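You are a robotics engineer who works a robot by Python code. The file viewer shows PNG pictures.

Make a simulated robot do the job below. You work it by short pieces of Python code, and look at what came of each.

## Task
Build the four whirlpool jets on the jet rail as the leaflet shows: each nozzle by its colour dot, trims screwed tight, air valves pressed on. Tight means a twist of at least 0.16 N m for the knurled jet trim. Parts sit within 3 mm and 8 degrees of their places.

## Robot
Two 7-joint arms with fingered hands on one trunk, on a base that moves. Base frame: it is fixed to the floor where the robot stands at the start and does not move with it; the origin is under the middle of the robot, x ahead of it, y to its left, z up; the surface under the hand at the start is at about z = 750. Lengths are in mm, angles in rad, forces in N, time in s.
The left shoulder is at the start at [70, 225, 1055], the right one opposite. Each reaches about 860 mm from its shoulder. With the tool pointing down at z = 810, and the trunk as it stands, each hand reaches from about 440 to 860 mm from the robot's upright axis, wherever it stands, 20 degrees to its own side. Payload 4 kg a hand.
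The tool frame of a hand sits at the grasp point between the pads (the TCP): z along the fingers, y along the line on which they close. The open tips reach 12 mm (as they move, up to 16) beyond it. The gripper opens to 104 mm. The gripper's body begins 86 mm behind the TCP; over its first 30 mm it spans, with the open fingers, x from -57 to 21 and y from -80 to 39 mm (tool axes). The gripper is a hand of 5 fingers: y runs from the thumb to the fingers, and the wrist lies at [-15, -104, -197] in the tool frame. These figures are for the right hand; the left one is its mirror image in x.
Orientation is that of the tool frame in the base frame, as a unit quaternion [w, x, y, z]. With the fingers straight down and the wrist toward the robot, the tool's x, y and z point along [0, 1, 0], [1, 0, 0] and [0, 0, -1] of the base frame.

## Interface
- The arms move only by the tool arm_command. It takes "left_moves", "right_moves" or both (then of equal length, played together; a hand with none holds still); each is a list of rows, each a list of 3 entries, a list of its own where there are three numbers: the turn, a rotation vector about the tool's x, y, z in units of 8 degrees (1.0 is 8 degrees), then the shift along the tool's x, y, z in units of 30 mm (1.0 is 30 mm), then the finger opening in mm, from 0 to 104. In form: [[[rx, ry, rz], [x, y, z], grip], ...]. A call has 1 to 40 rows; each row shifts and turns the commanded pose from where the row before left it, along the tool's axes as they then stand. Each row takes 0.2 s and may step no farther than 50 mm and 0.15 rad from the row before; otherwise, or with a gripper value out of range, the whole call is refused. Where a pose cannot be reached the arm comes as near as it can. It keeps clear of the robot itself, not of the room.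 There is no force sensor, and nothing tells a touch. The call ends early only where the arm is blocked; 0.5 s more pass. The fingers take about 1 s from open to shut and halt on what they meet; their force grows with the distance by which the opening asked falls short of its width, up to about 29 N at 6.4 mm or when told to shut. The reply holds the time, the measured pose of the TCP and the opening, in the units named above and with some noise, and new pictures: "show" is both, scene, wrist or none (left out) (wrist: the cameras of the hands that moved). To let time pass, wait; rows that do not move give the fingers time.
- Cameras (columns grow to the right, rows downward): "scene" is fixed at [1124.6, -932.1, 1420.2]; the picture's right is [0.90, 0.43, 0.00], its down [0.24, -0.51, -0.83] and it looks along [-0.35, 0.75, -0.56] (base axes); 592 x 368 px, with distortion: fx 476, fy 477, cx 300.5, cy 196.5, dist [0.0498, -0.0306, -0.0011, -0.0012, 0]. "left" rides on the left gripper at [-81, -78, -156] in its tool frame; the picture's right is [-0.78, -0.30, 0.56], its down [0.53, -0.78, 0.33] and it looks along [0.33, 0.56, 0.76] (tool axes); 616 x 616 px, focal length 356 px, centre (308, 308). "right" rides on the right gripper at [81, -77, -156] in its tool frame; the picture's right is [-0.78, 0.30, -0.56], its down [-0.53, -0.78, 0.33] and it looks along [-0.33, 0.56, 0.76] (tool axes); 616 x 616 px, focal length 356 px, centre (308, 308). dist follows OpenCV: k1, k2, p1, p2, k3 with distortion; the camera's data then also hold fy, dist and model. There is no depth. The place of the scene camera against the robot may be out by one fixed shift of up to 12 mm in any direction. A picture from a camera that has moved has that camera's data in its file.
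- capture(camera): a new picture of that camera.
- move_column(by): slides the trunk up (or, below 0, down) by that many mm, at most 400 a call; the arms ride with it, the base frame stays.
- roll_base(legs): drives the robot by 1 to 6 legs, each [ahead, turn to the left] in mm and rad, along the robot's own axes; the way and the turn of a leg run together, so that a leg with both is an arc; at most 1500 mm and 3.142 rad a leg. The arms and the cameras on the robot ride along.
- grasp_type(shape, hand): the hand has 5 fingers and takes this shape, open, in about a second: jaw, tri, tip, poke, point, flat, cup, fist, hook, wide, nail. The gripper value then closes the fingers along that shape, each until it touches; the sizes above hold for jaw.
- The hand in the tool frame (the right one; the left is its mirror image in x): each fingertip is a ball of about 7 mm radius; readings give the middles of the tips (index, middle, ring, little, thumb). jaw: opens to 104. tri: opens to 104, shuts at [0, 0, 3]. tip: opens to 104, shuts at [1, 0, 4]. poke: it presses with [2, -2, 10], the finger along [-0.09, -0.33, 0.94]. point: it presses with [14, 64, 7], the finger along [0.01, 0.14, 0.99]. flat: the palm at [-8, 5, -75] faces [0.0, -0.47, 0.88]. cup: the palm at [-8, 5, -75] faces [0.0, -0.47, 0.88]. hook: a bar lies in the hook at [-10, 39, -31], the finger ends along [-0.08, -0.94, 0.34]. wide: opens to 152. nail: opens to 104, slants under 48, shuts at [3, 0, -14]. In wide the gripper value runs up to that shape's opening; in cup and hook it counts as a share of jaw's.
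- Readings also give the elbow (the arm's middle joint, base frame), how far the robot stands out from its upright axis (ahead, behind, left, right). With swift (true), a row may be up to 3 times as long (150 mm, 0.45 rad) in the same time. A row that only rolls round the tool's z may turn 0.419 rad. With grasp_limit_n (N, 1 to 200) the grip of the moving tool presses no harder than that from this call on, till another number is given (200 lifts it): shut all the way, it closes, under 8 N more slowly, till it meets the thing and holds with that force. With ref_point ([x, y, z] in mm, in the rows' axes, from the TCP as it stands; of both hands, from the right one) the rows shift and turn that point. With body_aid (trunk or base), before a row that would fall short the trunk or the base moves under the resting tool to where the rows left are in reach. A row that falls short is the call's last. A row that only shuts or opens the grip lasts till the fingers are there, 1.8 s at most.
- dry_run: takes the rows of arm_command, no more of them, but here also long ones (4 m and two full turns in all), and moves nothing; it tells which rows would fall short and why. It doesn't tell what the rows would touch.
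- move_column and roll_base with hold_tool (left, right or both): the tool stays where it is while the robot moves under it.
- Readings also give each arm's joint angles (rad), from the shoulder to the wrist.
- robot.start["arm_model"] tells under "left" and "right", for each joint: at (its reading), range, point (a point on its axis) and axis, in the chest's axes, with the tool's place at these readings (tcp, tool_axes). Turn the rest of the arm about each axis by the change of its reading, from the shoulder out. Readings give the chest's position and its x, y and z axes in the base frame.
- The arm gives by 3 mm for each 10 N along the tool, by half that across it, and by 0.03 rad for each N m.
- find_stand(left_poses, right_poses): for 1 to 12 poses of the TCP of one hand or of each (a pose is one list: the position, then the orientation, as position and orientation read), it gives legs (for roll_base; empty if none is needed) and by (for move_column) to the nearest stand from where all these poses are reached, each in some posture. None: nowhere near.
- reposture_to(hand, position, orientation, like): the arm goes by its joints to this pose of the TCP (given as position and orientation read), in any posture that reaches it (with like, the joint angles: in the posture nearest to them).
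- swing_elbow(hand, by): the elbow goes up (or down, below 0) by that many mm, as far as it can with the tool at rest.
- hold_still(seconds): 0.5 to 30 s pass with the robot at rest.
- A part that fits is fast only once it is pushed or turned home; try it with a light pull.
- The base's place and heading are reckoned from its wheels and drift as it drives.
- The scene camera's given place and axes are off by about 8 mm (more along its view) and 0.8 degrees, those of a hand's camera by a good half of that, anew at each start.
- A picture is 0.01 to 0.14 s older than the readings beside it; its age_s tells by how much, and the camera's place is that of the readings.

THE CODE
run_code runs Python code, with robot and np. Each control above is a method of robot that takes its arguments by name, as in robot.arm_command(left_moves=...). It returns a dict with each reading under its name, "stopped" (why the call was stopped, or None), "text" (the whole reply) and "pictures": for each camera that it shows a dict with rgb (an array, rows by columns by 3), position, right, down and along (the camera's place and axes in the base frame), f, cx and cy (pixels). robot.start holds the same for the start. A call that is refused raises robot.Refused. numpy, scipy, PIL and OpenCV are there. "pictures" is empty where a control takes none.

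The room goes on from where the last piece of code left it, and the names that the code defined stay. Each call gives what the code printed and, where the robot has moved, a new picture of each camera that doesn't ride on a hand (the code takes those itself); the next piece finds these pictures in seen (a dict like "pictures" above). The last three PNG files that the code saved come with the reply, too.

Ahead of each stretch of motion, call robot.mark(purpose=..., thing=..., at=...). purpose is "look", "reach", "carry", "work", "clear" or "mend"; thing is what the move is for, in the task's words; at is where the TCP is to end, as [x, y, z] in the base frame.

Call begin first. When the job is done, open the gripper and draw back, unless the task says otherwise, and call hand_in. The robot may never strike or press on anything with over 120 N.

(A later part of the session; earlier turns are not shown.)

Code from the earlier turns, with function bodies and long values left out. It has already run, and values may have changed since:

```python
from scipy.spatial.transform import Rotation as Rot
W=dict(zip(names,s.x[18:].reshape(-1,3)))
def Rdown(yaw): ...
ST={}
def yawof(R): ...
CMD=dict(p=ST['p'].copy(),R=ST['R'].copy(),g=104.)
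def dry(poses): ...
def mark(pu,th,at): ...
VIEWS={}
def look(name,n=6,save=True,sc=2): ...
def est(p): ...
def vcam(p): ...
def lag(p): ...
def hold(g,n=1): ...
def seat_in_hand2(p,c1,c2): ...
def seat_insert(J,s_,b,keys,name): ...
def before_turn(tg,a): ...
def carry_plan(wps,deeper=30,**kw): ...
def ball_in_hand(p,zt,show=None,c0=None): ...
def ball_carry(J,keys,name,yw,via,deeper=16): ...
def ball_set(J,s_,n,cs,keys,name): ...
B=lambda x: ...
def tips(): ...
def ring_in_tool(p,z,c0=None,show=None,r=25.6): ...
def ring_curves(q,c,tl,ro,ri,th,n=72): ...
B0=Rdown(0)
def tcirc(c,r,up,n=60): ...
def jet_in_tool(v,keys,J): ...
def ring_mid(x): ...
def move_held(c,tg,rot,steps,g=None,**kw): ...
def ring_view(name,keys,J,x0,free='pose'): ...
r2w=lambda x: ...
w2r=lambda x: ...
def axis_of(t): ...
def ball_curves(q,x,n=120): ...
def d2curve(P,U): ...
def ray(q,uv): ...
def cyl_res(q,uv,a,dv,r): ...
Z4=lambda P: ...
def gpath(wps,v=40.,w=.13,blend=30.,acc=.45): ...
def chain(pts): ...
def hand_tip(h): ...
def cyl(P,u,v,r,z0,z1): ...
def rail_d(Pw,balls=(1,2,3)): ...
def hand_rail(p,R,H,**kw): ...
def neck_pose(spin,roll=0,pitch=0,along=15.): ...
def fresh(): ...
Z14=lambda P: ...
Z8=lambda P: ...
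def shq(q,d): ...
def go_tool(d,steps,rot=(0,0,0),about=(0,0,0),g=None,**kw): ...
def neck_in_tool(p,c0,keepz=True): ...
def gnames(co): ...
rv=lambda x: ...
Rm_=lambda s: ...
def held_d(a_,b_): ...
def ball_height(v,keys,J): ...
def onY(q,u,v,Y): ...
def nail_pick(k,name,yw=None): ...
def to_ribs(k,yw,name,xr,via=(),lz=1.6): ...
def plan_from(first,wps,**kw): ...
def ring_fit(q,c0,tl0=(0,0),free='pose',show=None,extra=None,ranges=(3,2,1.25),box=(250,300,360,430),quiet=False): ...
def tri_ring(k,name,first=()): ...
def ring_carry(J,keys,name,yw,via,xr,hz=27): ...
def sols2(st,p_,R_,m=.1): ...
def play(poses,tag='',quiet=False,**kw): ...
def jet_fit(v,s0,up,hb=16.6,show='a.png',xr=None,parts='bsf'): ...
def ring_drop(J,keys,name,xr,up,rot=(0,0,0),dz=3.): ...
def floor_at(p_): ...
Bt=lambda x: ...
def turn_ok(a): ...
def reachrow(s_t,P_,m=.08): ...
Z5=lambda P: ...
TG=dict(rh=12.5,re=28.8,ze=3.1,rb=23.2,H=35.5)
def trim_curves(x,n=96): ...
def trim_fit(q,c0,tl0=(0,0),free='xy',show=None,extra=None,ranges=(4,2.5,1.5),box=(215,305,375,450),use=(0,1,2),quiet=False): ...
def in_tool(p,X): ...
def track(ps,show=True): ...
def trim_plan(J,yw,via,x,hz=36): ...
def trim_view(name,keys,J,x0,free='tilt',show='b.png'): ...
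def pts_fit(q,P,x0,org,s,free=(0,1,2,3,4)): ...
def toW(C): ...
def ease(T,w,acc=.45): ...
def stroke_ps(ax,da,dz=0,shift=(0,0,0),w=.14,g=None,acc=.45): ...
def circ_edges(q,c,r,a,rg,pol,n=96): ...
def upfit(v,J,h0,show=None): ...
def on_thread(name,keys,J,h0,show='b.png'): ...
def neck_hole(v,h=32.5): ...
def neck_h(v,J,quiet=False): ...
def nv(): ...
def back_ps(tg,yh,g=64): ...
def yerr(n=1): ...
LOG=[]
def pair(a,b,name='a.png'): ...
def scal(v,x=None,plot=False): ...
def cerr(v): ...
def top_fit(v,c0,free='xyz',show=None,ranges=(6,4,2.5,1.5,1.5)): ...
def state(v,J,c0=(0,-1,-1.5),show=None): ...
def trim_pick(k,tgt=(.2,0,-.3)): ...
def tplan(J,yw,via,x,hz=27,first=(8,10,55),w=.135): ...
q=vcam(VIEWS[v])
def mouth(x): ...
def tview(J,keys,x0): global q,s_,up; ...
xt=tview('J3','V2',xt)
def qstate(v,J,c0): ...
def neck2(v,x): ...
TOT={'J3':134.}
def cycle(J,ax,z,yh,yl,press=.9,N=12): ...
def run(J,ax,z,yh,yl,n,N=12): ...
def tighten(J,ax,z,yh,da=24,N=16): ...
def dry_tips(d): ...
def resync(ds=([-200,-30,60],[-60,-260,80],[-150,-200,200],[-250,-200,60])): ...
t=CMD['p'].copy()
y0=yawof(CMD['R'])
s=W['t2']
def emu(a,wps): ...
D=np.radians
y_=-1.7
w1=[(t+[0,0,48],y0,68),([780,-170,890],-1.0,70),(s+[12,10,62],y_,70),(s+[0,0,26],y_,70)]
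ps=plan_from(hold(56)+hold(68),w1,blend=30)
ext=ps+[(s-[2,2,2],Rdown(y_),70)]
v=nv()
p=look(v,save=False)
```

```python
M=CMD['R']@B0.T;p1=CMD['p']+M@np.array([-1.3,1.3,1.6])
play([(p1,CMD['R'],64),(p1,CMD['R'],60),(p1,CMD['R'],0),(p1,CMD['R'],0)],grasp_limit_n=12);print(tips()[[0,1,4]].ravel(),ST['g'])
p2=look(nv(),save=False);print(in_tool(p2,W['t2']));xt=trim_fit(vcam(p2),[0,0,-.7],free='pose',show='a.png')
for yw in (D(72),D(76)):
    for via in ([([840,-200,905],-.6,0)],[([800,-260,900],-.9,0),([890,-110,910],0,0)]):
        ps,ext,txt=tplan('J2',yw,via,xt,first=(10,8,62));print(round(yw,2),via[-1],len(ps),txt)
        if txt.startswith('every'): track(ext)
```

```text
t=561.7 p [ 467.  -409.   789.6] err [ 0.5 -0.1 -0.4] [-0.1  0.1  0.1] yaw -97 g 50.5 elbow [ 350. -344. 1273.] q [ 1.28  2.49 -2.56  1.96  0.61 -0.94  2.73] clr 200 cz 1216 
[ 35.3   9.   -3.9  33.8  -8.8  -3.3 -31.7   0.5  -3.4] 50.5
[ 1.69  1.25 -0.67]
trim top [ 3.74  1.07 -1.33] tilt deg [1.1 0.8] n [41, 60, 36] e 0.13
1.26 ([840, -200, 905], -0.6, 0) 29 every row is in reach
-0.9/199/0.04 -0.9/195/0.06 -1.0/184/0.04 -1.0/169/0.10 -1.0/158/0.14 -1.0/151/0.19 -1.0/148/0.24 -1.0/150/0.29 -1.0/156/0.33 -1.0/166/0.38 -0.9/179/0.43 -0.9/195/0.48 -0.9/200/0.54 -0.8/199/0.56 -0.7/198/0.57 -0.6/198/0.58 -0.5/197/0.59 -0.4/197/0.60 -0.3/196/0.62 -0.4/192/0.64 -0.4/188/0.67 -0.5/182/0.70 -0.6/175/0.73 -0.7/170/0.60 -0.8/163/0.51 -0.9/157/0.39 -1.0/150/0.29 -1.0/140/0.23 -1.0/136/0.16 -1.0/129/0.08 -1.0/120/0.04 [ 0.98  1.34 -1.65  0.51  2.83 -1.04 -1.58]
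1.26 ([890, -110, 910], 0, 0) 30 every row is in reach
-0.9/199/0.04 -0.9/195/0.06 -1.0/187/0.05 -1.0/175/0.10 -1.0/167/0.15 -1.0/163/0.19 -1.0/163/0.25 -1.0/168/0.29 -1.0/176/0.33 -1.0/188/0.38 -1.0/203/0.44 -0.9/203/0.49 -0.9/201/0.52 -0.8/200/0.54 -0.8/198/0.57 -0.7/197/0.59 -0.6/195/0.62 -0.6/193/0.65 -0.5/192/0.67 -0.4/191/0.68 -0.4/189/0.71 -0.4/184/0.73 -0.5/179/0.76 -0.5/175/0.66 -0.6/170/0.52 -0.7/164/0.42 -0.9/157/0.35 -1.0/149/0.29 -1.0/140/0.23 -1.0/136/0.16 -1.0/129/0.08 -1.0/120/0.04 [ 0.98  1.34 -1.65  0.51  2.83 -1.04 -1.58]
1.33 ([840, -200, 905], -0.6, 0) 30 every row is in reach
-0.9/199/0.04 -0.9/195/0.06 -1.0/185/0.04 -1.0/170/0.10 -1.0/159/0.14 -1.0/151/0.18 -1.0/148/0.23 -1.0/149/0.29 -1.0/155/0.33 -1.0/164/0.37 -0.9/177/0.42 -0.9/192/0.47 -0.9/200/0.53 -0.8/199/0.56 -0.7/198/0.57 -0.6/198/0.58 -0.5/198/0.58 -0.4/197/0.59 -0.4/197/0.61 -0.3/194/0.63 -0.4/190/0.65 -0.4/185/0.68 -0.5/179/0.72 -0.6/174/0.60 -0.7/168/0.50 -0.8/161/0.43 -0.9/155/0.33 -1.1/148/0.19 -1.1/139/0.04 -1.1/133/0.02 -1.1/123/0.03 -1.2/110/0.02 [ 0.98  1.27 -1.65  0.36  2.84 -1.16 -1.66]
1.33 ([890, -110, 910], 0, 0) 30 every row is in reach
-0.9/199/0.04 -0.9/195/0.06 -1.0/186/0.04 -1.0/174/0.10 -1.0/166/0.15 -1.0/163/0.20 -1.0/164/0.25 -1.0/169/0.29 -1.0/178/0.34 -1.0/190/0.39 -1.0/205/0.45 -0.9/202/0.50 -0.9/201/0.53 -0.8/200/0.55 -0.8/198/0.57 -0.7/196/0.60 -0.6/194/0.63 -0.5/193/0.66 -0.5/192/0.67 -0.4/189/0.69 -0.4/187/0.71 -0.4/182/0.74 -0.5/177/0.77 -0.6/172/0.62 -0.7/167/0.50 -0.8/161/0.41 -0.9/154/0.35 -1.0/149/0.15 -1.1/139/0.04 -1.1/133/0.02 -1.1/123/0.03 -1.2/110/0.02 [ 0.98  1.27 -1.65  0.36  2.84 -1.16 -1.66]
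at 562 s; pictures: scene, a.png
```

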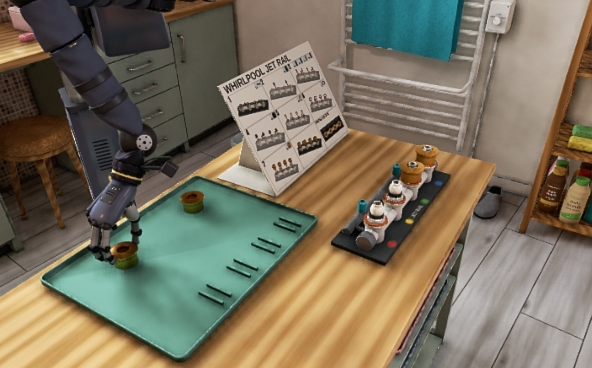

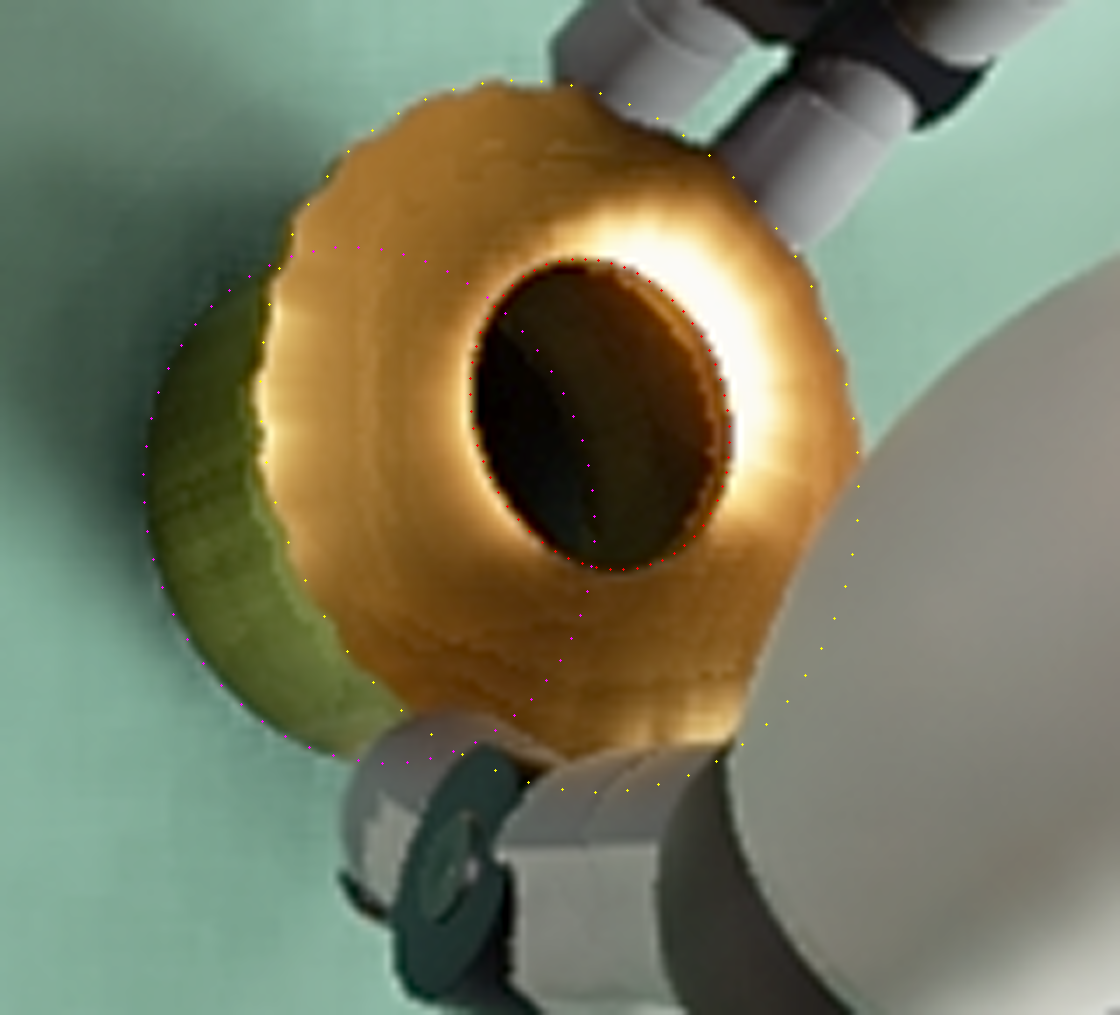

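```python
ps,ext,txt=tplan('J2',D(69),[([800,-260,900],-.9,0),([890,-110,910],0,0)],xt,first=(10,8,62));assert txt.startswith('every')
pe,Re,_=ext[-1];print(dry(ext+[(pe,Rdown(a),0) for a in np.linspace(D(69),D(-89),7)[1:]]).split('\n')[0])
mark('carry','knurled jet trim',ps[-1][0]);play(ps)
s_,up,xt=trim_view(nv(),'V1','J2',xt,free='pose')
```

```text
every row is in reach
 t=568.1 p [934.5 -48.4 884.3] err [-0.5 -2.  -0.3] [0. 0. 0.] yaw 69 g 50.4 elbow [ 620. -163. 1191.] q [ 1.13  1.46 -1.68  0.69  2.67 -0.98 -1.42] clr 140 cz 1217 
trim top [ 3.08  1.33 -0.9 ] tilt deg [1.3 0.6] n [24, 59, 34] e 0.27
v208  V1(-0.4,0.5 r4.38 e0.06)
pnp shift [ 0.43 -0.51  0.  ] res px [0. 0.]
J2 in tool [  5.74   3.27 -63.73] up [-0. -0.  1.]
mouth over rim 27.35 off axis [-2.97 -1.13] lean [1.3 0.6] lag [ 0.1  -2.26 -0.09] [ 35.3   9.   -3.9  33.8  -8.8  -3.3 -31.7   0.5  -3.4]
at 568 s; pictures: scene, b.png
```

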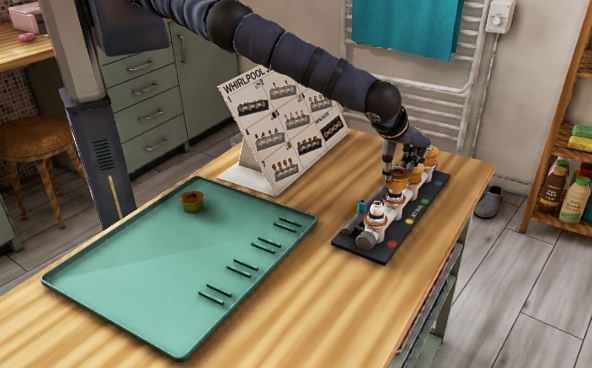

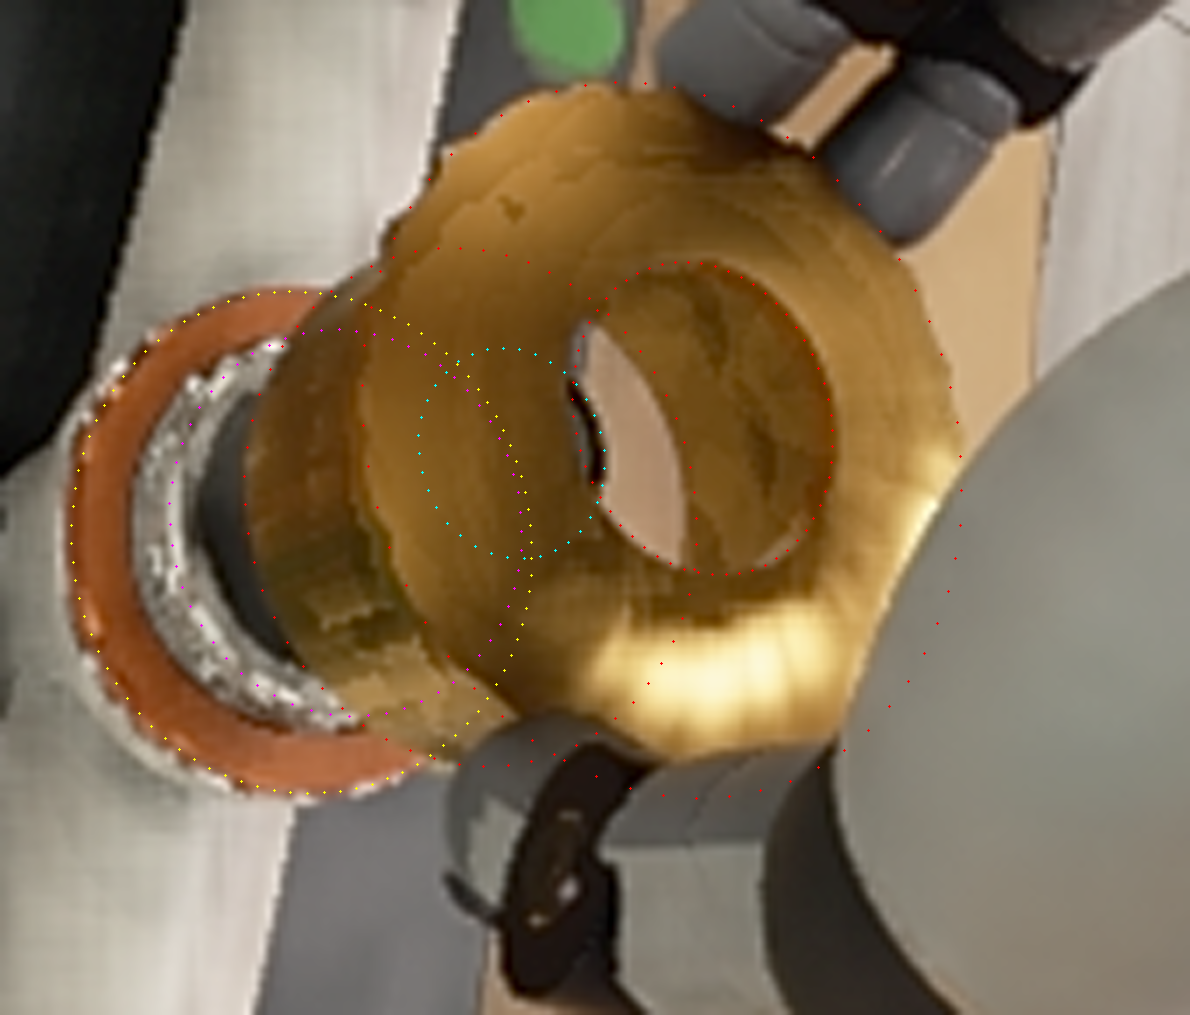

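```python
b=xt[:3]-TG['H']*axis_of(xt[3:5])
mark('carry','knurled jet trim',CMD['p']-[0,0,24])
move_held(b,s_+2.8*up,np.radians([-1.1,-.5,0]),((.12,.6),(.4,1),(.72,1),(.92,1),(1,1)))
xt=tview('J2','V1',xt)
```

```text
t=569.5 p [934.9 -43.6 859.8] err [ 0.6 -0.3 -0.3] [-0.1  0.3 -0.1] yaw 69 g 50.4 elbow [ 624. -160. 1180.] q [ 1.04  1.43 -1.68  0.69  2.77 -0.92 -1.49] clr 134 cz 1217 
v209  V1(0.3,0.9 r4.40 e0.08)
pnp shift [-0.33 -0.9  -0.01] res px [-0.  0.]
J2 in tool [  1.88   1.29 -38.58] up [ 0.   -0.02  1.  ]
lag [ 0.48 -0.7  -0.68] [ 35.3   9.   -3.9  33.8  -8.8  -3.3 -31.7   0.5  -3.4]
trim top [ 2.95  1.46 -1.2 ] tilt deg [0.6 0.2] n [35, 55, 34] e 0.30
    mouth 1.88 [0.97 0.57] lean [-0.4 -0.1]
trim top [ 2.8   1.57 -0.9 ] tilt deg [0.6 0.1] n [35, 52, 35] e 0.29
    mouth 2.17 [0.87 0.7 ] lean [-0.4 -0.2]
at 569 s; pictures: scene, b.png
```

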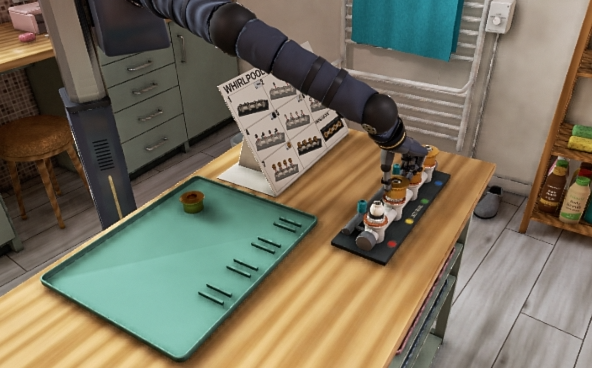

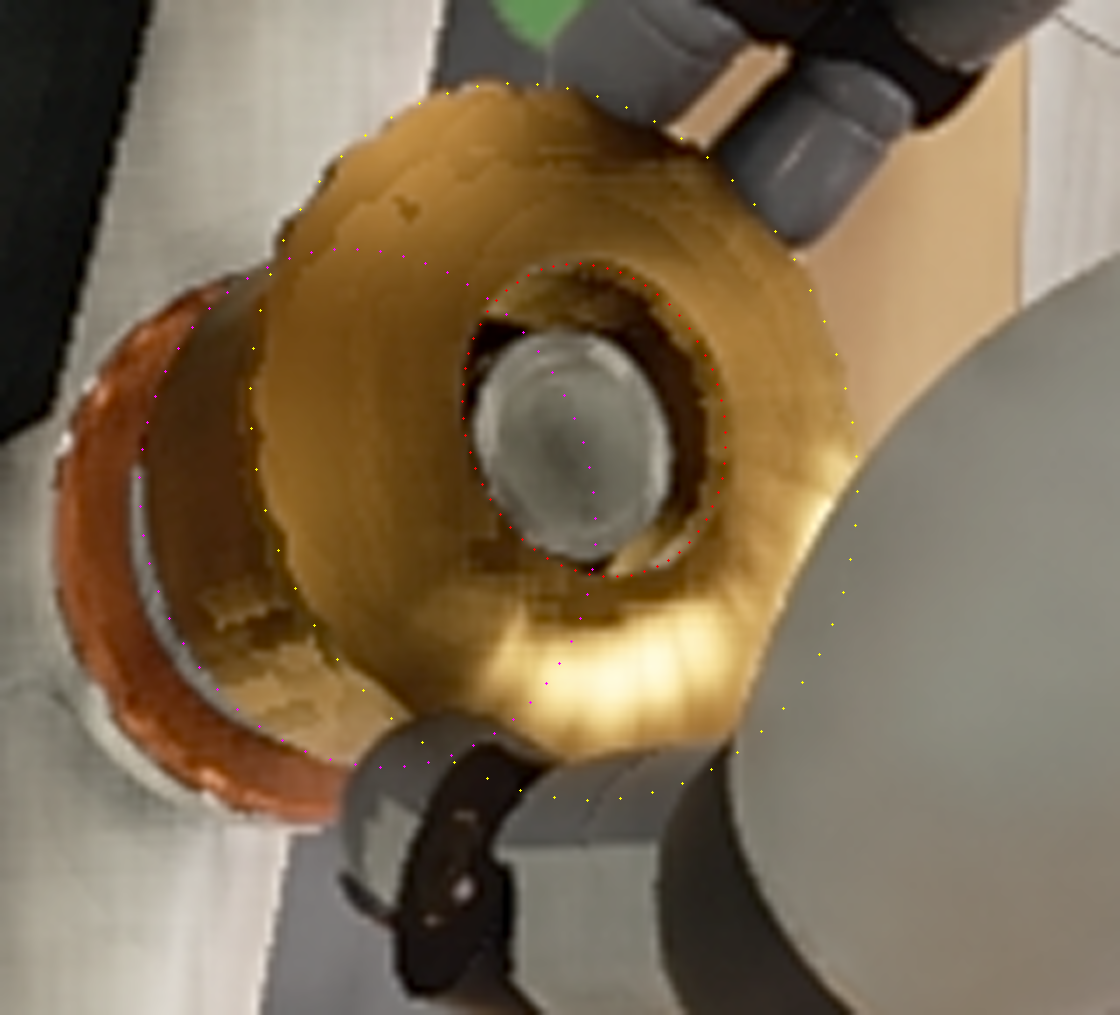

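```python
b=xt[:3]-TG['H']*axis_of(xt[3:5])
move_held(b,s_+[0.05,.15,0]+1.2*up,np.radians([.2,0,0]),((.5,.9),(1,1)))
xt=tview('J2','V1',xt)
```

```text
t=570.2 p [933.6 -44.5 858.1] err [-1.  -0.2 -1. ] [-0.2  0.1 -0.1] yaw 69 g 48.9 elbow [ 620. -163. 1174.] q [ 0.95  1.43 -1.54  0.68  2.72 -0.93 -1.48] clr 130 cz 1214 
v210  V1(-0.5,1.3 r4.39 e0.08)
pnp shift [ 0.48 -1.25  0.  ] res px [0. 0.]
J2 in tool [  3.55   2.42 -38.08] up [ 0.01 -0.02  1.  ]
lag [-0.24 -1.33 -0.2 ] [ 33.8   8.8  -4.   32.1  -9.   -3.8 -31.7   0.5  -3.4]
trim top [ 3.02  2.64 -2.37] tilt deg [1.3 1.1] n [45, 52, 36] e 0.17
    mouth 0.21 [-1.21  1.04] lean [0.3 0.8]
trim top [ 2.4   3.16 -0.9 ] tilt deg [1.3 0.8] n [44, 55, 37] e 0.26
    mouth 1.66 [-1.68  1.55] lean [0.3 0.5]
at 570 s; pictures: scene, b.png
```

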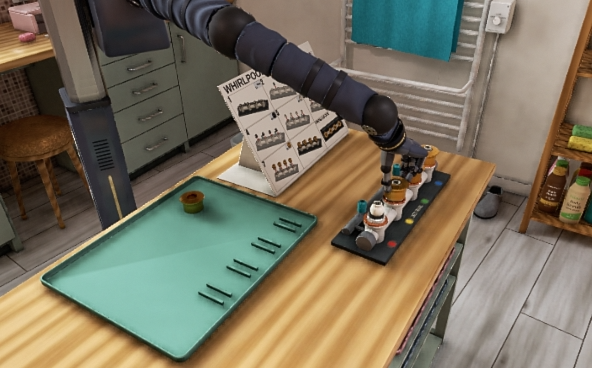

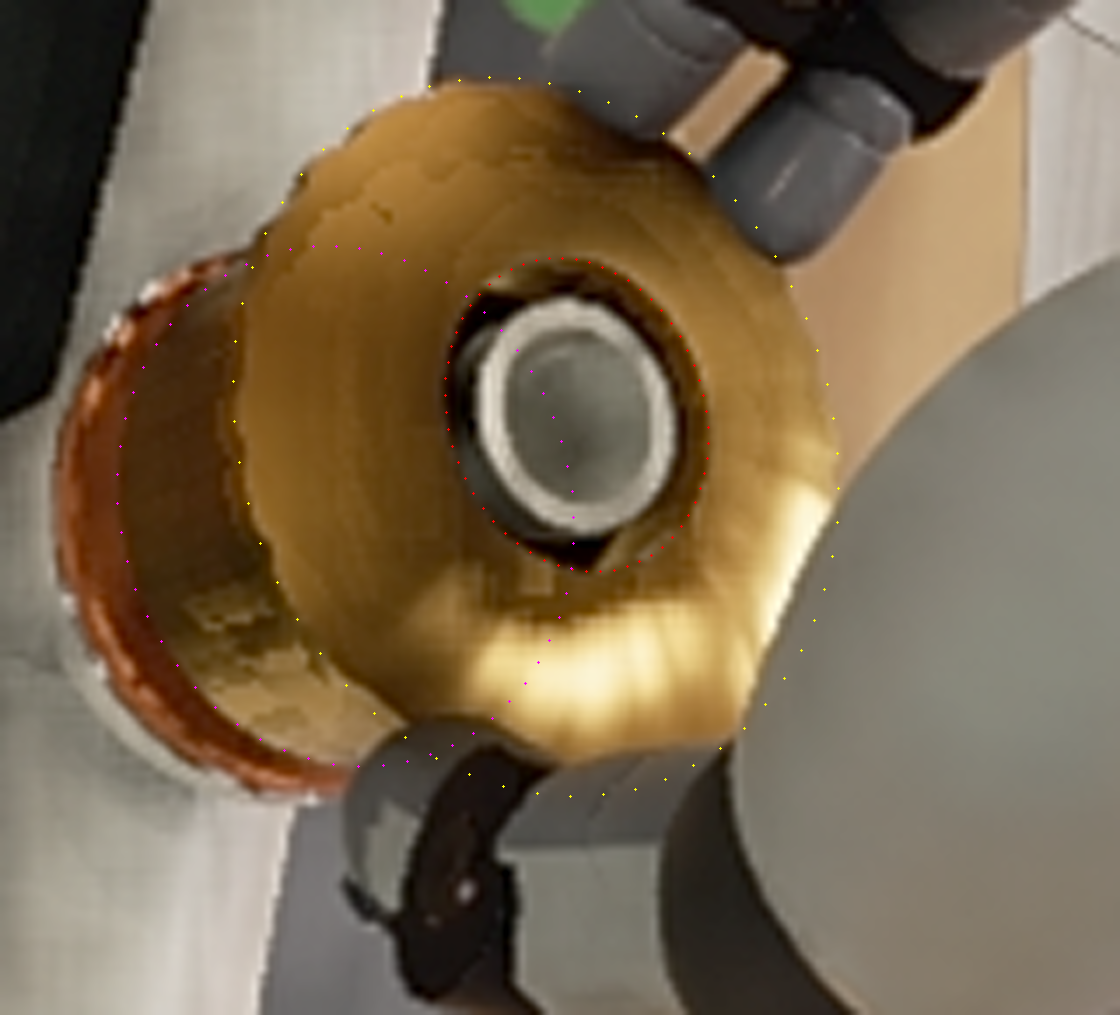

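```python
def first_stroke(J,yl,lift=0.,lg=(0,-.8)):
    v=list(VIEWS)[-1];p=VIEWS[v];tl=[-up[1],up[0]]
    x=trim_fit(q,s_+33.5*up,tl,free='xyz',use=(0,1),ranges=(4,2.5,1.5,1.5),quiet=True)
    o=q['position'];r=x[:3]-o;k=np.linalg.lstsq(np.c_[r,-up],s_-o,rcond=None)[0];miss=o+k[0]*r-s_-k[1]*up
    print(x[:3].round(2),'by size %.2f'%((x[:3]-s_)@up),'by axis %.2f'%k[1],miss.round(2));assert k[1]<34.3 and np.linalg.norm(miss)<.4
    t_,R_=est(p);AX=t_+R_@B0.T@(s_+33*up);ax=AX[:2]-lg;da=D(yl)-yawof(CMD['R']);print(AX,W[J])
    ps=stroke_ps(ax,da,2*da/2/np.pi,(0,0,lift),w=.145,acc=.5);txt=dry(ps);assert txt.startswith('every'),txt
    mark('work','knurled jet trim',ps[-1][0]);play(ps,quiet=False);TOT[J]=-np.degrees(da)
    b=nv();look(b,save=False);A=qstate(v,J,x[:3]);B=qstate(b,J,x[:3])
    for n_,S in((v,A),(b,B)): print('h %.1f'%S['h'],'neck %.2f'%neck2(n_,S['x']),'top',S['x'][:3].round(1),'phase %.1f'%S['ph'],'yerr %.2f'%S['ye'],'lag',S['lag'].round(1),'axis in cmd',(S['P']-S['lag'])[:2].round(1))
    pair(v,b);return ax
first_stroke('J2',-89,-1.3,(0,-1.));pn,Rn=resync()
```

```text
[ 3.72  2.1  -3.67] by size 34.42 by axis 34.15 [0.13 0.14 0.  ]
[934.07 -41.45 853.83] [934.58 -42.75 820.83]
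 t=574.8 p [931.4 -37.4 859. ] err [-0.7 -0.3  2. ] [-0.1 -0.4  0. ] yaw -89 g 48.5 elbow [ 646.  -53. 1140.] q [ 1.1   1.08 -1.32  0.65  1.   -1.63  2.1 ] clr 102 cz 1213 
h 34.6 neck 0.19 top [ 3.7  2.1 -3.5] phase -1.2 yerr -0.04 lag [-0.2 -1.3 -0.2] axis in cmd [934.  -40.1]
h 33.0 neck 0.90 top [ 4.5  0.4 -5.4] phase -0.4 yerr 0.14 lag [-0.7  0.5  2.2] axis in cmd [932.6 -41.7]
n 4 turn [-0.02 -0.09 -0.03] shift [0.7 0.1 0.4] res 0.29
at 575 s; pictures: scene, a.png
```

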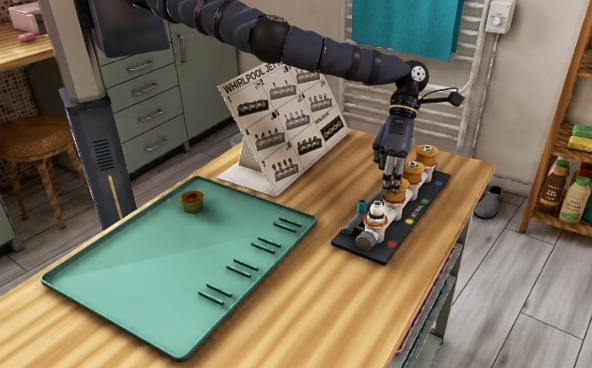

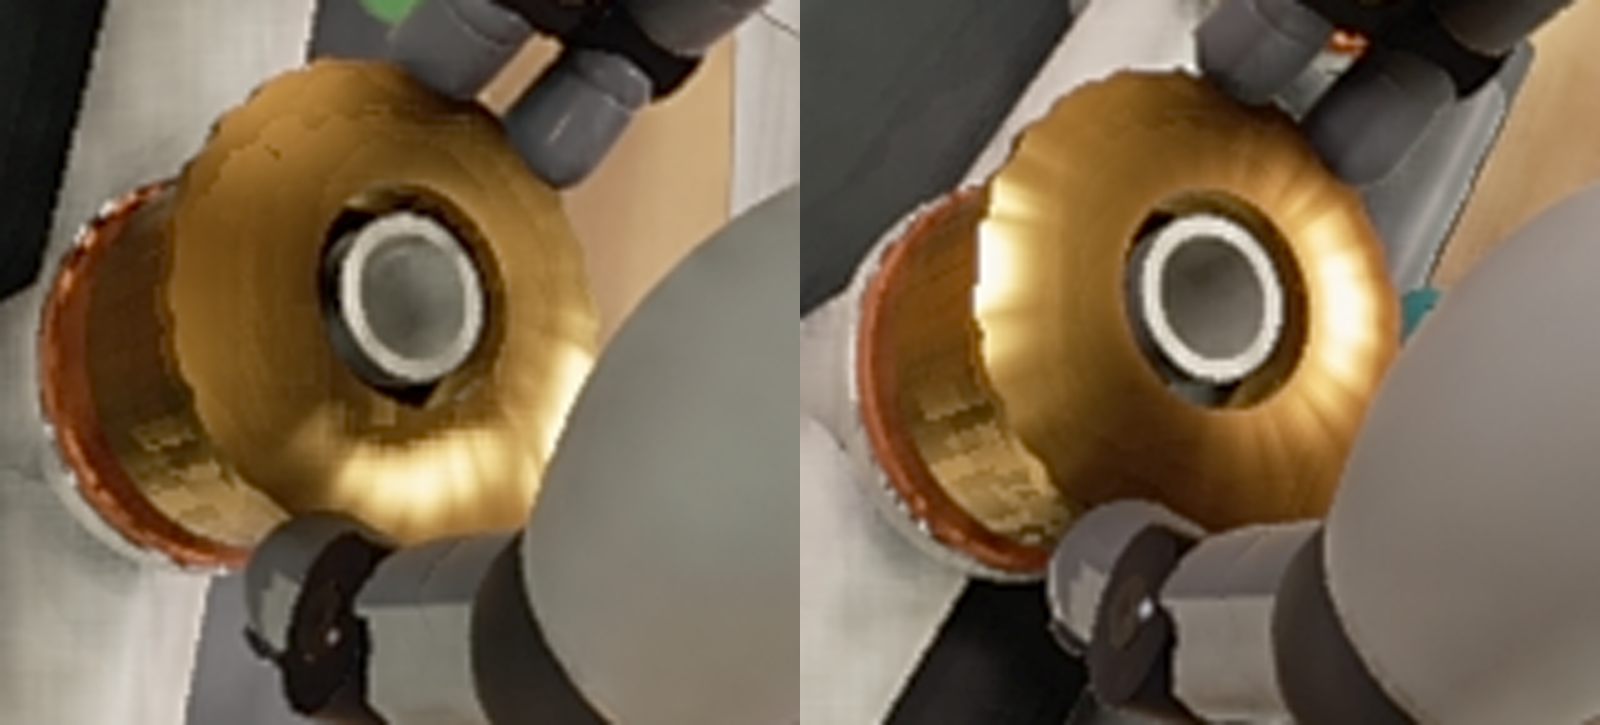

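```python
import io,contextlib
def run(J,ax,z,yh,yl,n,N=12):
    for i in range(n):
        with contextlib.redirect_stdout(io.StringIO()): pn,Rn=resync()
        assert np.linalg.norm(pn-CMD['p'])<2.5 and Rot.from_matrix(Rn@CMD['R'].T).magnitude()<.01
        CMD['p']=CMD['p']+[.5,.5,1]*(pn-CMD['p']);CMD['R']=Rot.from_rotvec(.6*Rot.from_matrix(Rn@CMD['R'].T).as_rotvec()).as_matrix()@CMD['R']
        A,B,sl=cycle(J,ax,z,yh,yl,N=N);z-=2*(yh-yl)/360
        if abs(sl-1.5)>3.5 or B['ye']-A['ye']>.6: print('changed');break
    pair(*LOG[-1][1:3]);return z
zz=run('J2',np.array([933.8,-41.2]),855.0,69,-89,2)
```

```text
v212 t=585 tot 316 z 855.0 | neck -0.85 -0.20 h 32.6 31.5 top [ 0.6  0.  -1.7] [-0.5 -0.3 -1.7] lag [ 0.4 -0.6  0.2] [-0.8 -1.9  0.7] yerr -0.05 -0.04 slip 2.9 thumb -1.5 q6 -1.61
v214 t=595 tot 474 z 854.1 | neck -1.87 -1.16 h 31.1 30.5 top [ 1.2 -1.5 -2.2] [ 0.9 -1.3 -1.6] lag [-0.1 -0.7  0. ] [ 0.4 -0.7  0.7] yerr -0.05 -0.39 slip -0.1 thumb 1.0 q6 -1.62
at 595 s; pictures: scene, a.png
```

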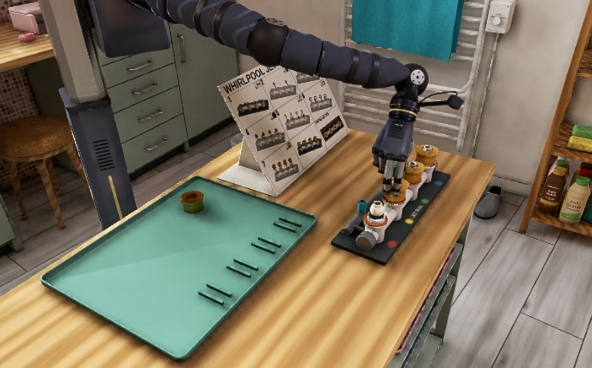

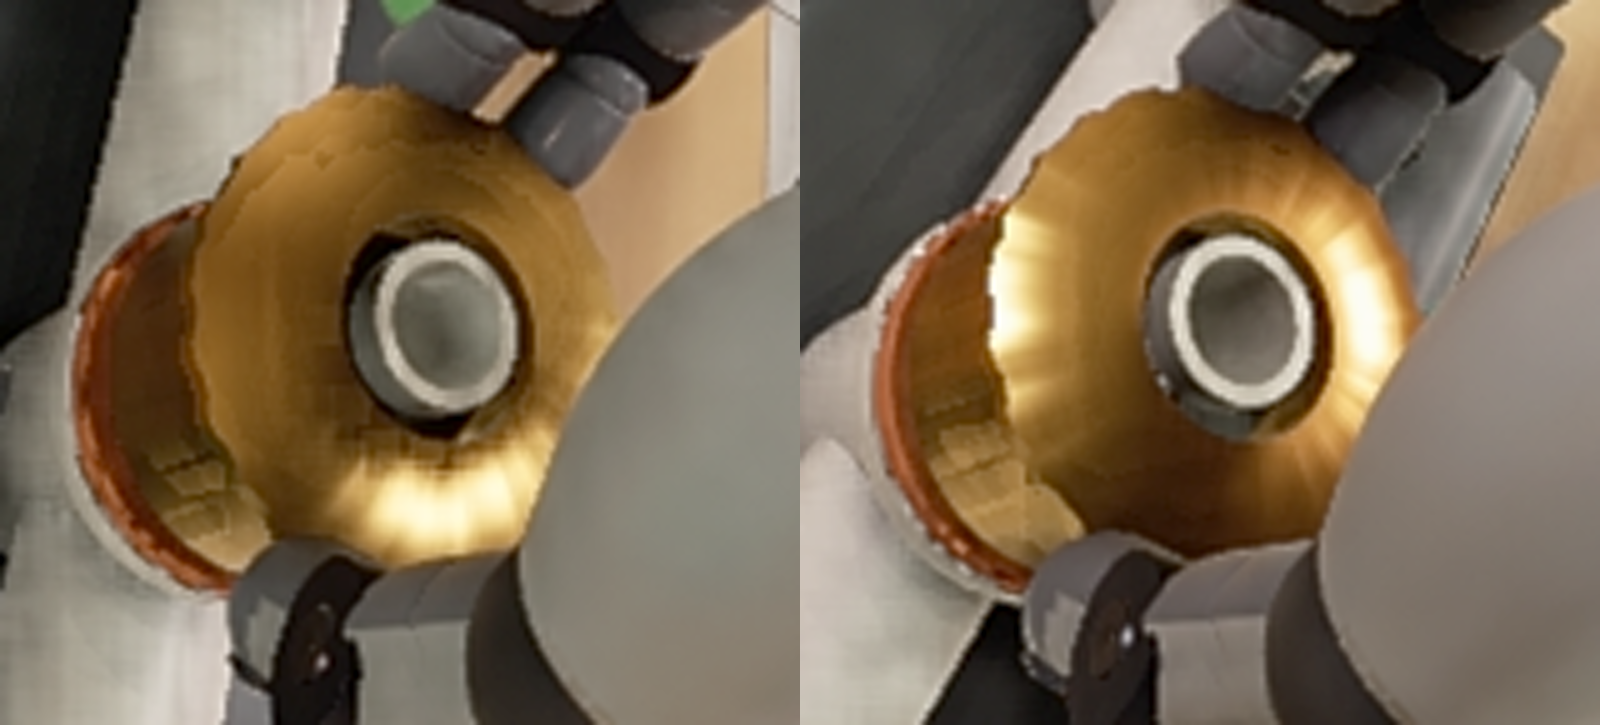

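```python
zz=run('J2',np.array([934.0,-41.3]),zz-.2,69,-89,3)
```

```text
v216 t=605 tot 632 z 853.0 | neck -2.67 -2.03 h 29.6 30.2 top [ 1.3 -1.  -1.8] [ 0.9 -1.4 -1. ] lag [-0.2 -1.2 -0.8] [-0.2  0.4  0.7] yerr -0.31 -0.30 slip 1.7 thumb -0.3 q6 -1.62
v218 t=615 tot 790 z 852.2 | neck -3.49 -2.94 h 29.8 29.4 top [ 1.1 -0.3 -1.1] [ 1.2 -1.  -1.1] lag [-0.4 -0.9 -0.4] [0.1 0.3 0.9] yerr 0.04 0.17 slip -0.8 thumb 0.4 q6 -1.62
v220 t=625 tot 948 z 851.3 | neck -4.43 -3.95 h 29.4 28.9 top [ 0.1  0.2 -0.6] [-0.3 -0.5 -0.2] lag [ 0.3 -0.2 -0.5] [-1.5 -0.2  0.4] yerr -0.06 0.03 slip 1.9 thumb -0.8 q6 -1.63
at 625 s; pictures: scene, a.png
```

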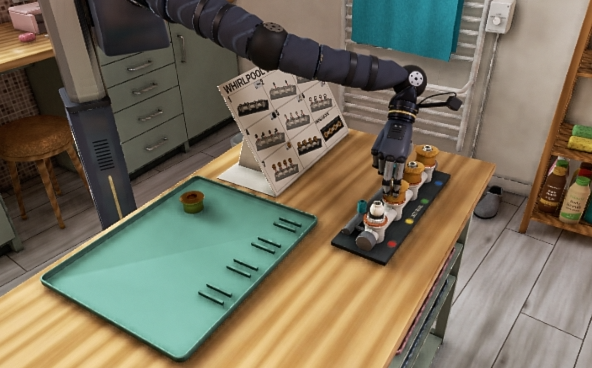

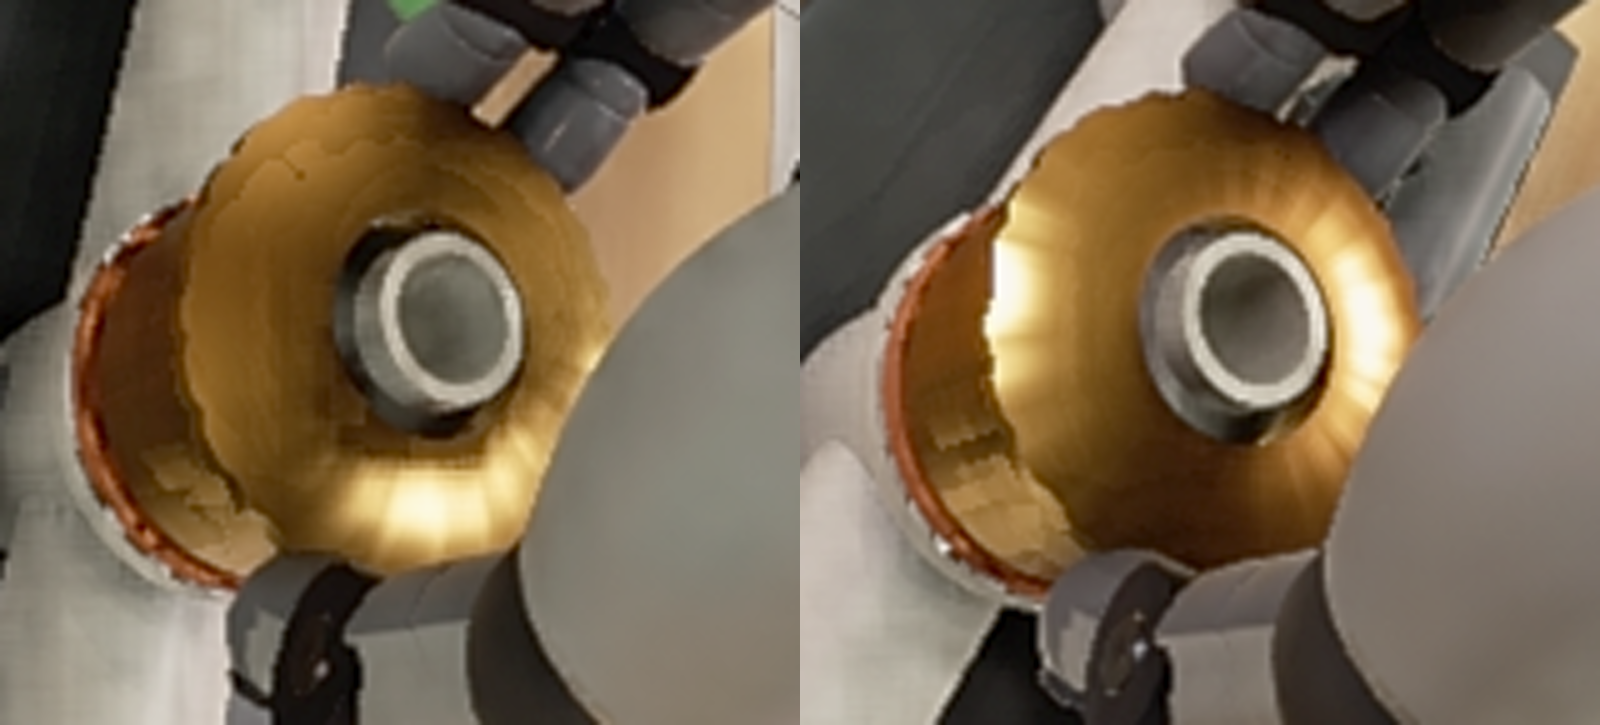

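```python
zz=run('J2',np.array([934.0,-41.3]),zz+.8,69,-90,1,N=16);print(cerr(LOG[-1][2]),tips()[[0,1,4]].ravel())
```

```text
v222 t=635 tot 1107 z 851.2 | neck -5.73 -4.77 h 26.7 28.0 top [ 1.2 -0.5 -3.3] [ 1.  -1.2 -1.7] lag [ 0.8 -1.3 -0.4] [-0.6 -0.2  1.2] yerr -0.10 0.74 slip 2.2 thumb -4.9 q6 -1.64
changed
(array([-0.07,  0.26,  0.79]), array([-0.7,  0.4,  1.7]), array([-0.11,  0.34,  0.69])) [ 30.2  10.3  -3.1  32.3  -8.1  -4.  -33.1  -4.9  -1.7]
at 635 s; pictures: scene, a.png
```

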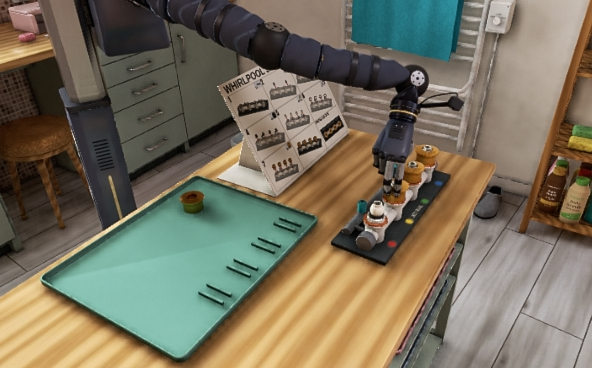

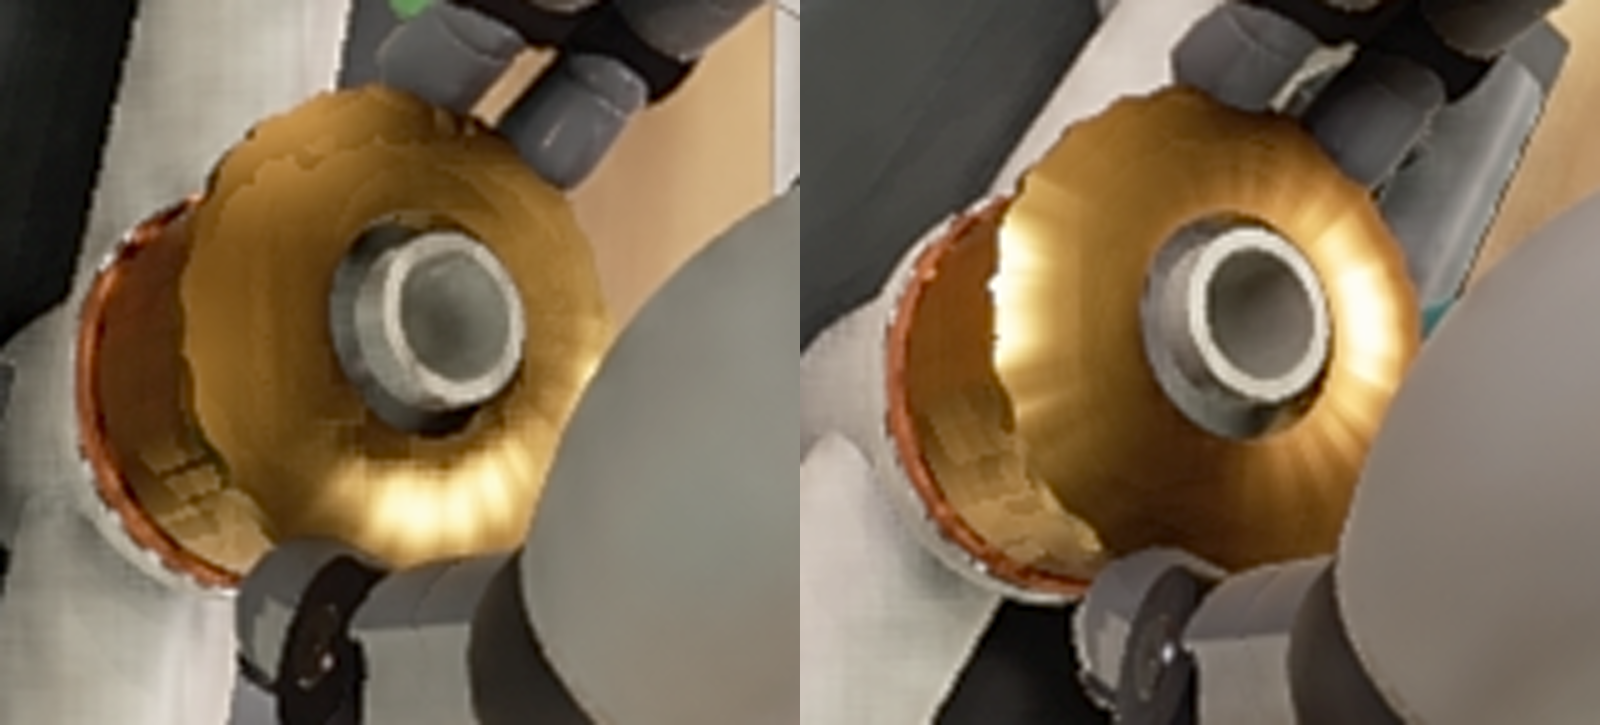

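```python
pn,Rn=resync();CMD['p'],CMD['R']=pn,Rn
t=CMD['p'].copy();y0=yawof(CMD['R']);s=W['t1']
for y_ in (.2,.5,.8,1.1):
    w1=[(t+[0,0,48],y0,68),([720,-150,895],(y0+y_)/2,70),(s+[15,0,62],y_,70),(s+[0,0,26],y_,70)]
    ps=plan_from(hold(66),w1,blend=30);ext=ps+[(s-[2,0,2],Rdown(y_),70)];print(y_,len(ps),dry(ext)[:220].split('\n')[0]);track(ext)
    e2=ext+[(s+[10,0,70],Rdown(y_),70),(np.array([740,-180,900]),Rdown((y_+1.1)/2-.3),70),(W['J1']+[-8,0,92],Rdown(1.1),70),(W['J1']+[0,0,33],Rdown(1.1),70)]+[(W['J1']+[0,0,33],Rdown(a),70) for a in(.2,-.7,-1.6)];print('    on:',dry(e2)[:220].split('\n')[0])
```

```text
n 4 turn [ 0.  0. -0.] shift [0.  0.4 0.2] res 0.0
0.2 18 every row is in reach
-1.6/91/0.36 -1.7/96/0.32 -1.7/109/0.26 -1.7/130/0.33 -1.6/148/0.41 -1.4/175/0.62 -1.2/185/0.68 -1.1/157/0.54 -0.9/126/0.41 -0.9/98/0.31 -0.8/76/0.22 -0.8/64/0.16 -0.8/33/0.12 -0.9/9/0.10 -0.9/26/0.10 -0.9/64/0.13 -1.2/95/0.01 -1.3/104/0.01 -1.4/116/0.02 [ 0.25  1.63 -2.34  2.23 -0.93 -1.41  2.98]
    on: right hand would fall short: row 25, 26 (row 25: joint 1, 7 at its end (1 is at the shoulder); short by 1.0 mm and 0.122 rad; another posture of the arm reaches the last pose; with body_aid the robot looks for a place fr
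0.5 20 every row is in reach
-1.6/91/0.36 -1.7/96/0.32 -1.7/109/0.27 -1.7/126/0.32 -1.6/147/0.43 -1.5/165/0.54 -1.3/180/0.68 -1.2/170/0.61 -1.1/145/0.49 -1.0/120/0.39 -0.9/100/0.31 -0.8/86/0.24 -0.7/67/0.20 -0.7/37/0.17 -0.6/19/0.16 -0.5/31/0.12 -0.3/60/0.01 -0.4/90/0.02 -1.0/105/0.02 -1.2/112/0.01 -1.3/119/0.05 [ 0.41  1.68 -2.51  2.15 -1.18 -1.29  2.86]
    on: right hand would fall short: row 27, 28 (row 27: joint 1, 7 at its end (1 is at the shoulder); short by 1.0 mm and 0.122 rad; another posture of the arm reaches the last pose; with body_aid the robot looks for a place fr
0.8 22 every row is in reach
-1.6/91/0.36 -1.7/96/0.32 -1.7/109/0.27 -1.7/125/0.33 -1.6/142/0.41 -1.5/163/0.55 -1.3/181/0.72 -1.1/183/0.66 -1.0/159/0.55 -0.9/136/0.45 -0.8/118/0.38 -0.7/105/0.32 -0.6/94/0.27 -0.6/66/0.24 -0.5/41/0.22 -0.5/31/0.22 -0.4/41/0.16 -0.2/65/0.03 -0.3/75/0.09 -0.5/85/0.02 -0.5/100/0.00 -1.0/107/0.02 -1.2/113/0.08 [ 0.41  1.74 -2.48  2.07 -1.42 -1.17  2.79]
    on: right hand would fall short: row 25, 26, 27, 28, 29, 30 (row 25: joint 7 at its end (1 is at the shoulder); short by 208.0 mm and 0.122 rad; another posture of the arm reaches the last pose; with body_aid the robot looks
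1.1 24 right hand would fall short: row 25 (row 25: joint 2, 3 at its end (1 is at the shoulder); short by 7.0 mm and 0.0 rad; another posture of the arm reaches the last pose; with body_aid the robot looks for a place from whi
-1.6/91/0.36 -1.7/96/0.32 -1.7/109/0.27 -1.7/125/0.34 -1.6/141/0.42 -1.5/158/0.54 -1.3/174/0.67 -1.2/185/0.71 -1.1/170/0.60 -0.9/149/0.51 -0.8/132/0.43 -0.7/120/0.38 -0.6/113/0.33 -0.5/90/0.30 -0.5/64/0.28 -0.4/47/0.22 -0.2/43/0.14 -0.1/54/0.06 -0.3/66/0.01 0.2/66/0.02 0.3/71/0.02 0.3/82/0.03 0.4/96/0.03 0.4/102/0.02 1.0/108/0.03 [ 0.55  1.83 -2.53  2.    1.43  0.97 -0.39]
    on: right hand would fall short: row 25, 31, 32 (row 25: joint 2, 3 at its end (1 is at the shoulder); short by 7.0 mm and 0.0 rad; another posture of the arm reaches the last pose; with body_aid the robot looks for a place
at 635 s; pictures: scene
```

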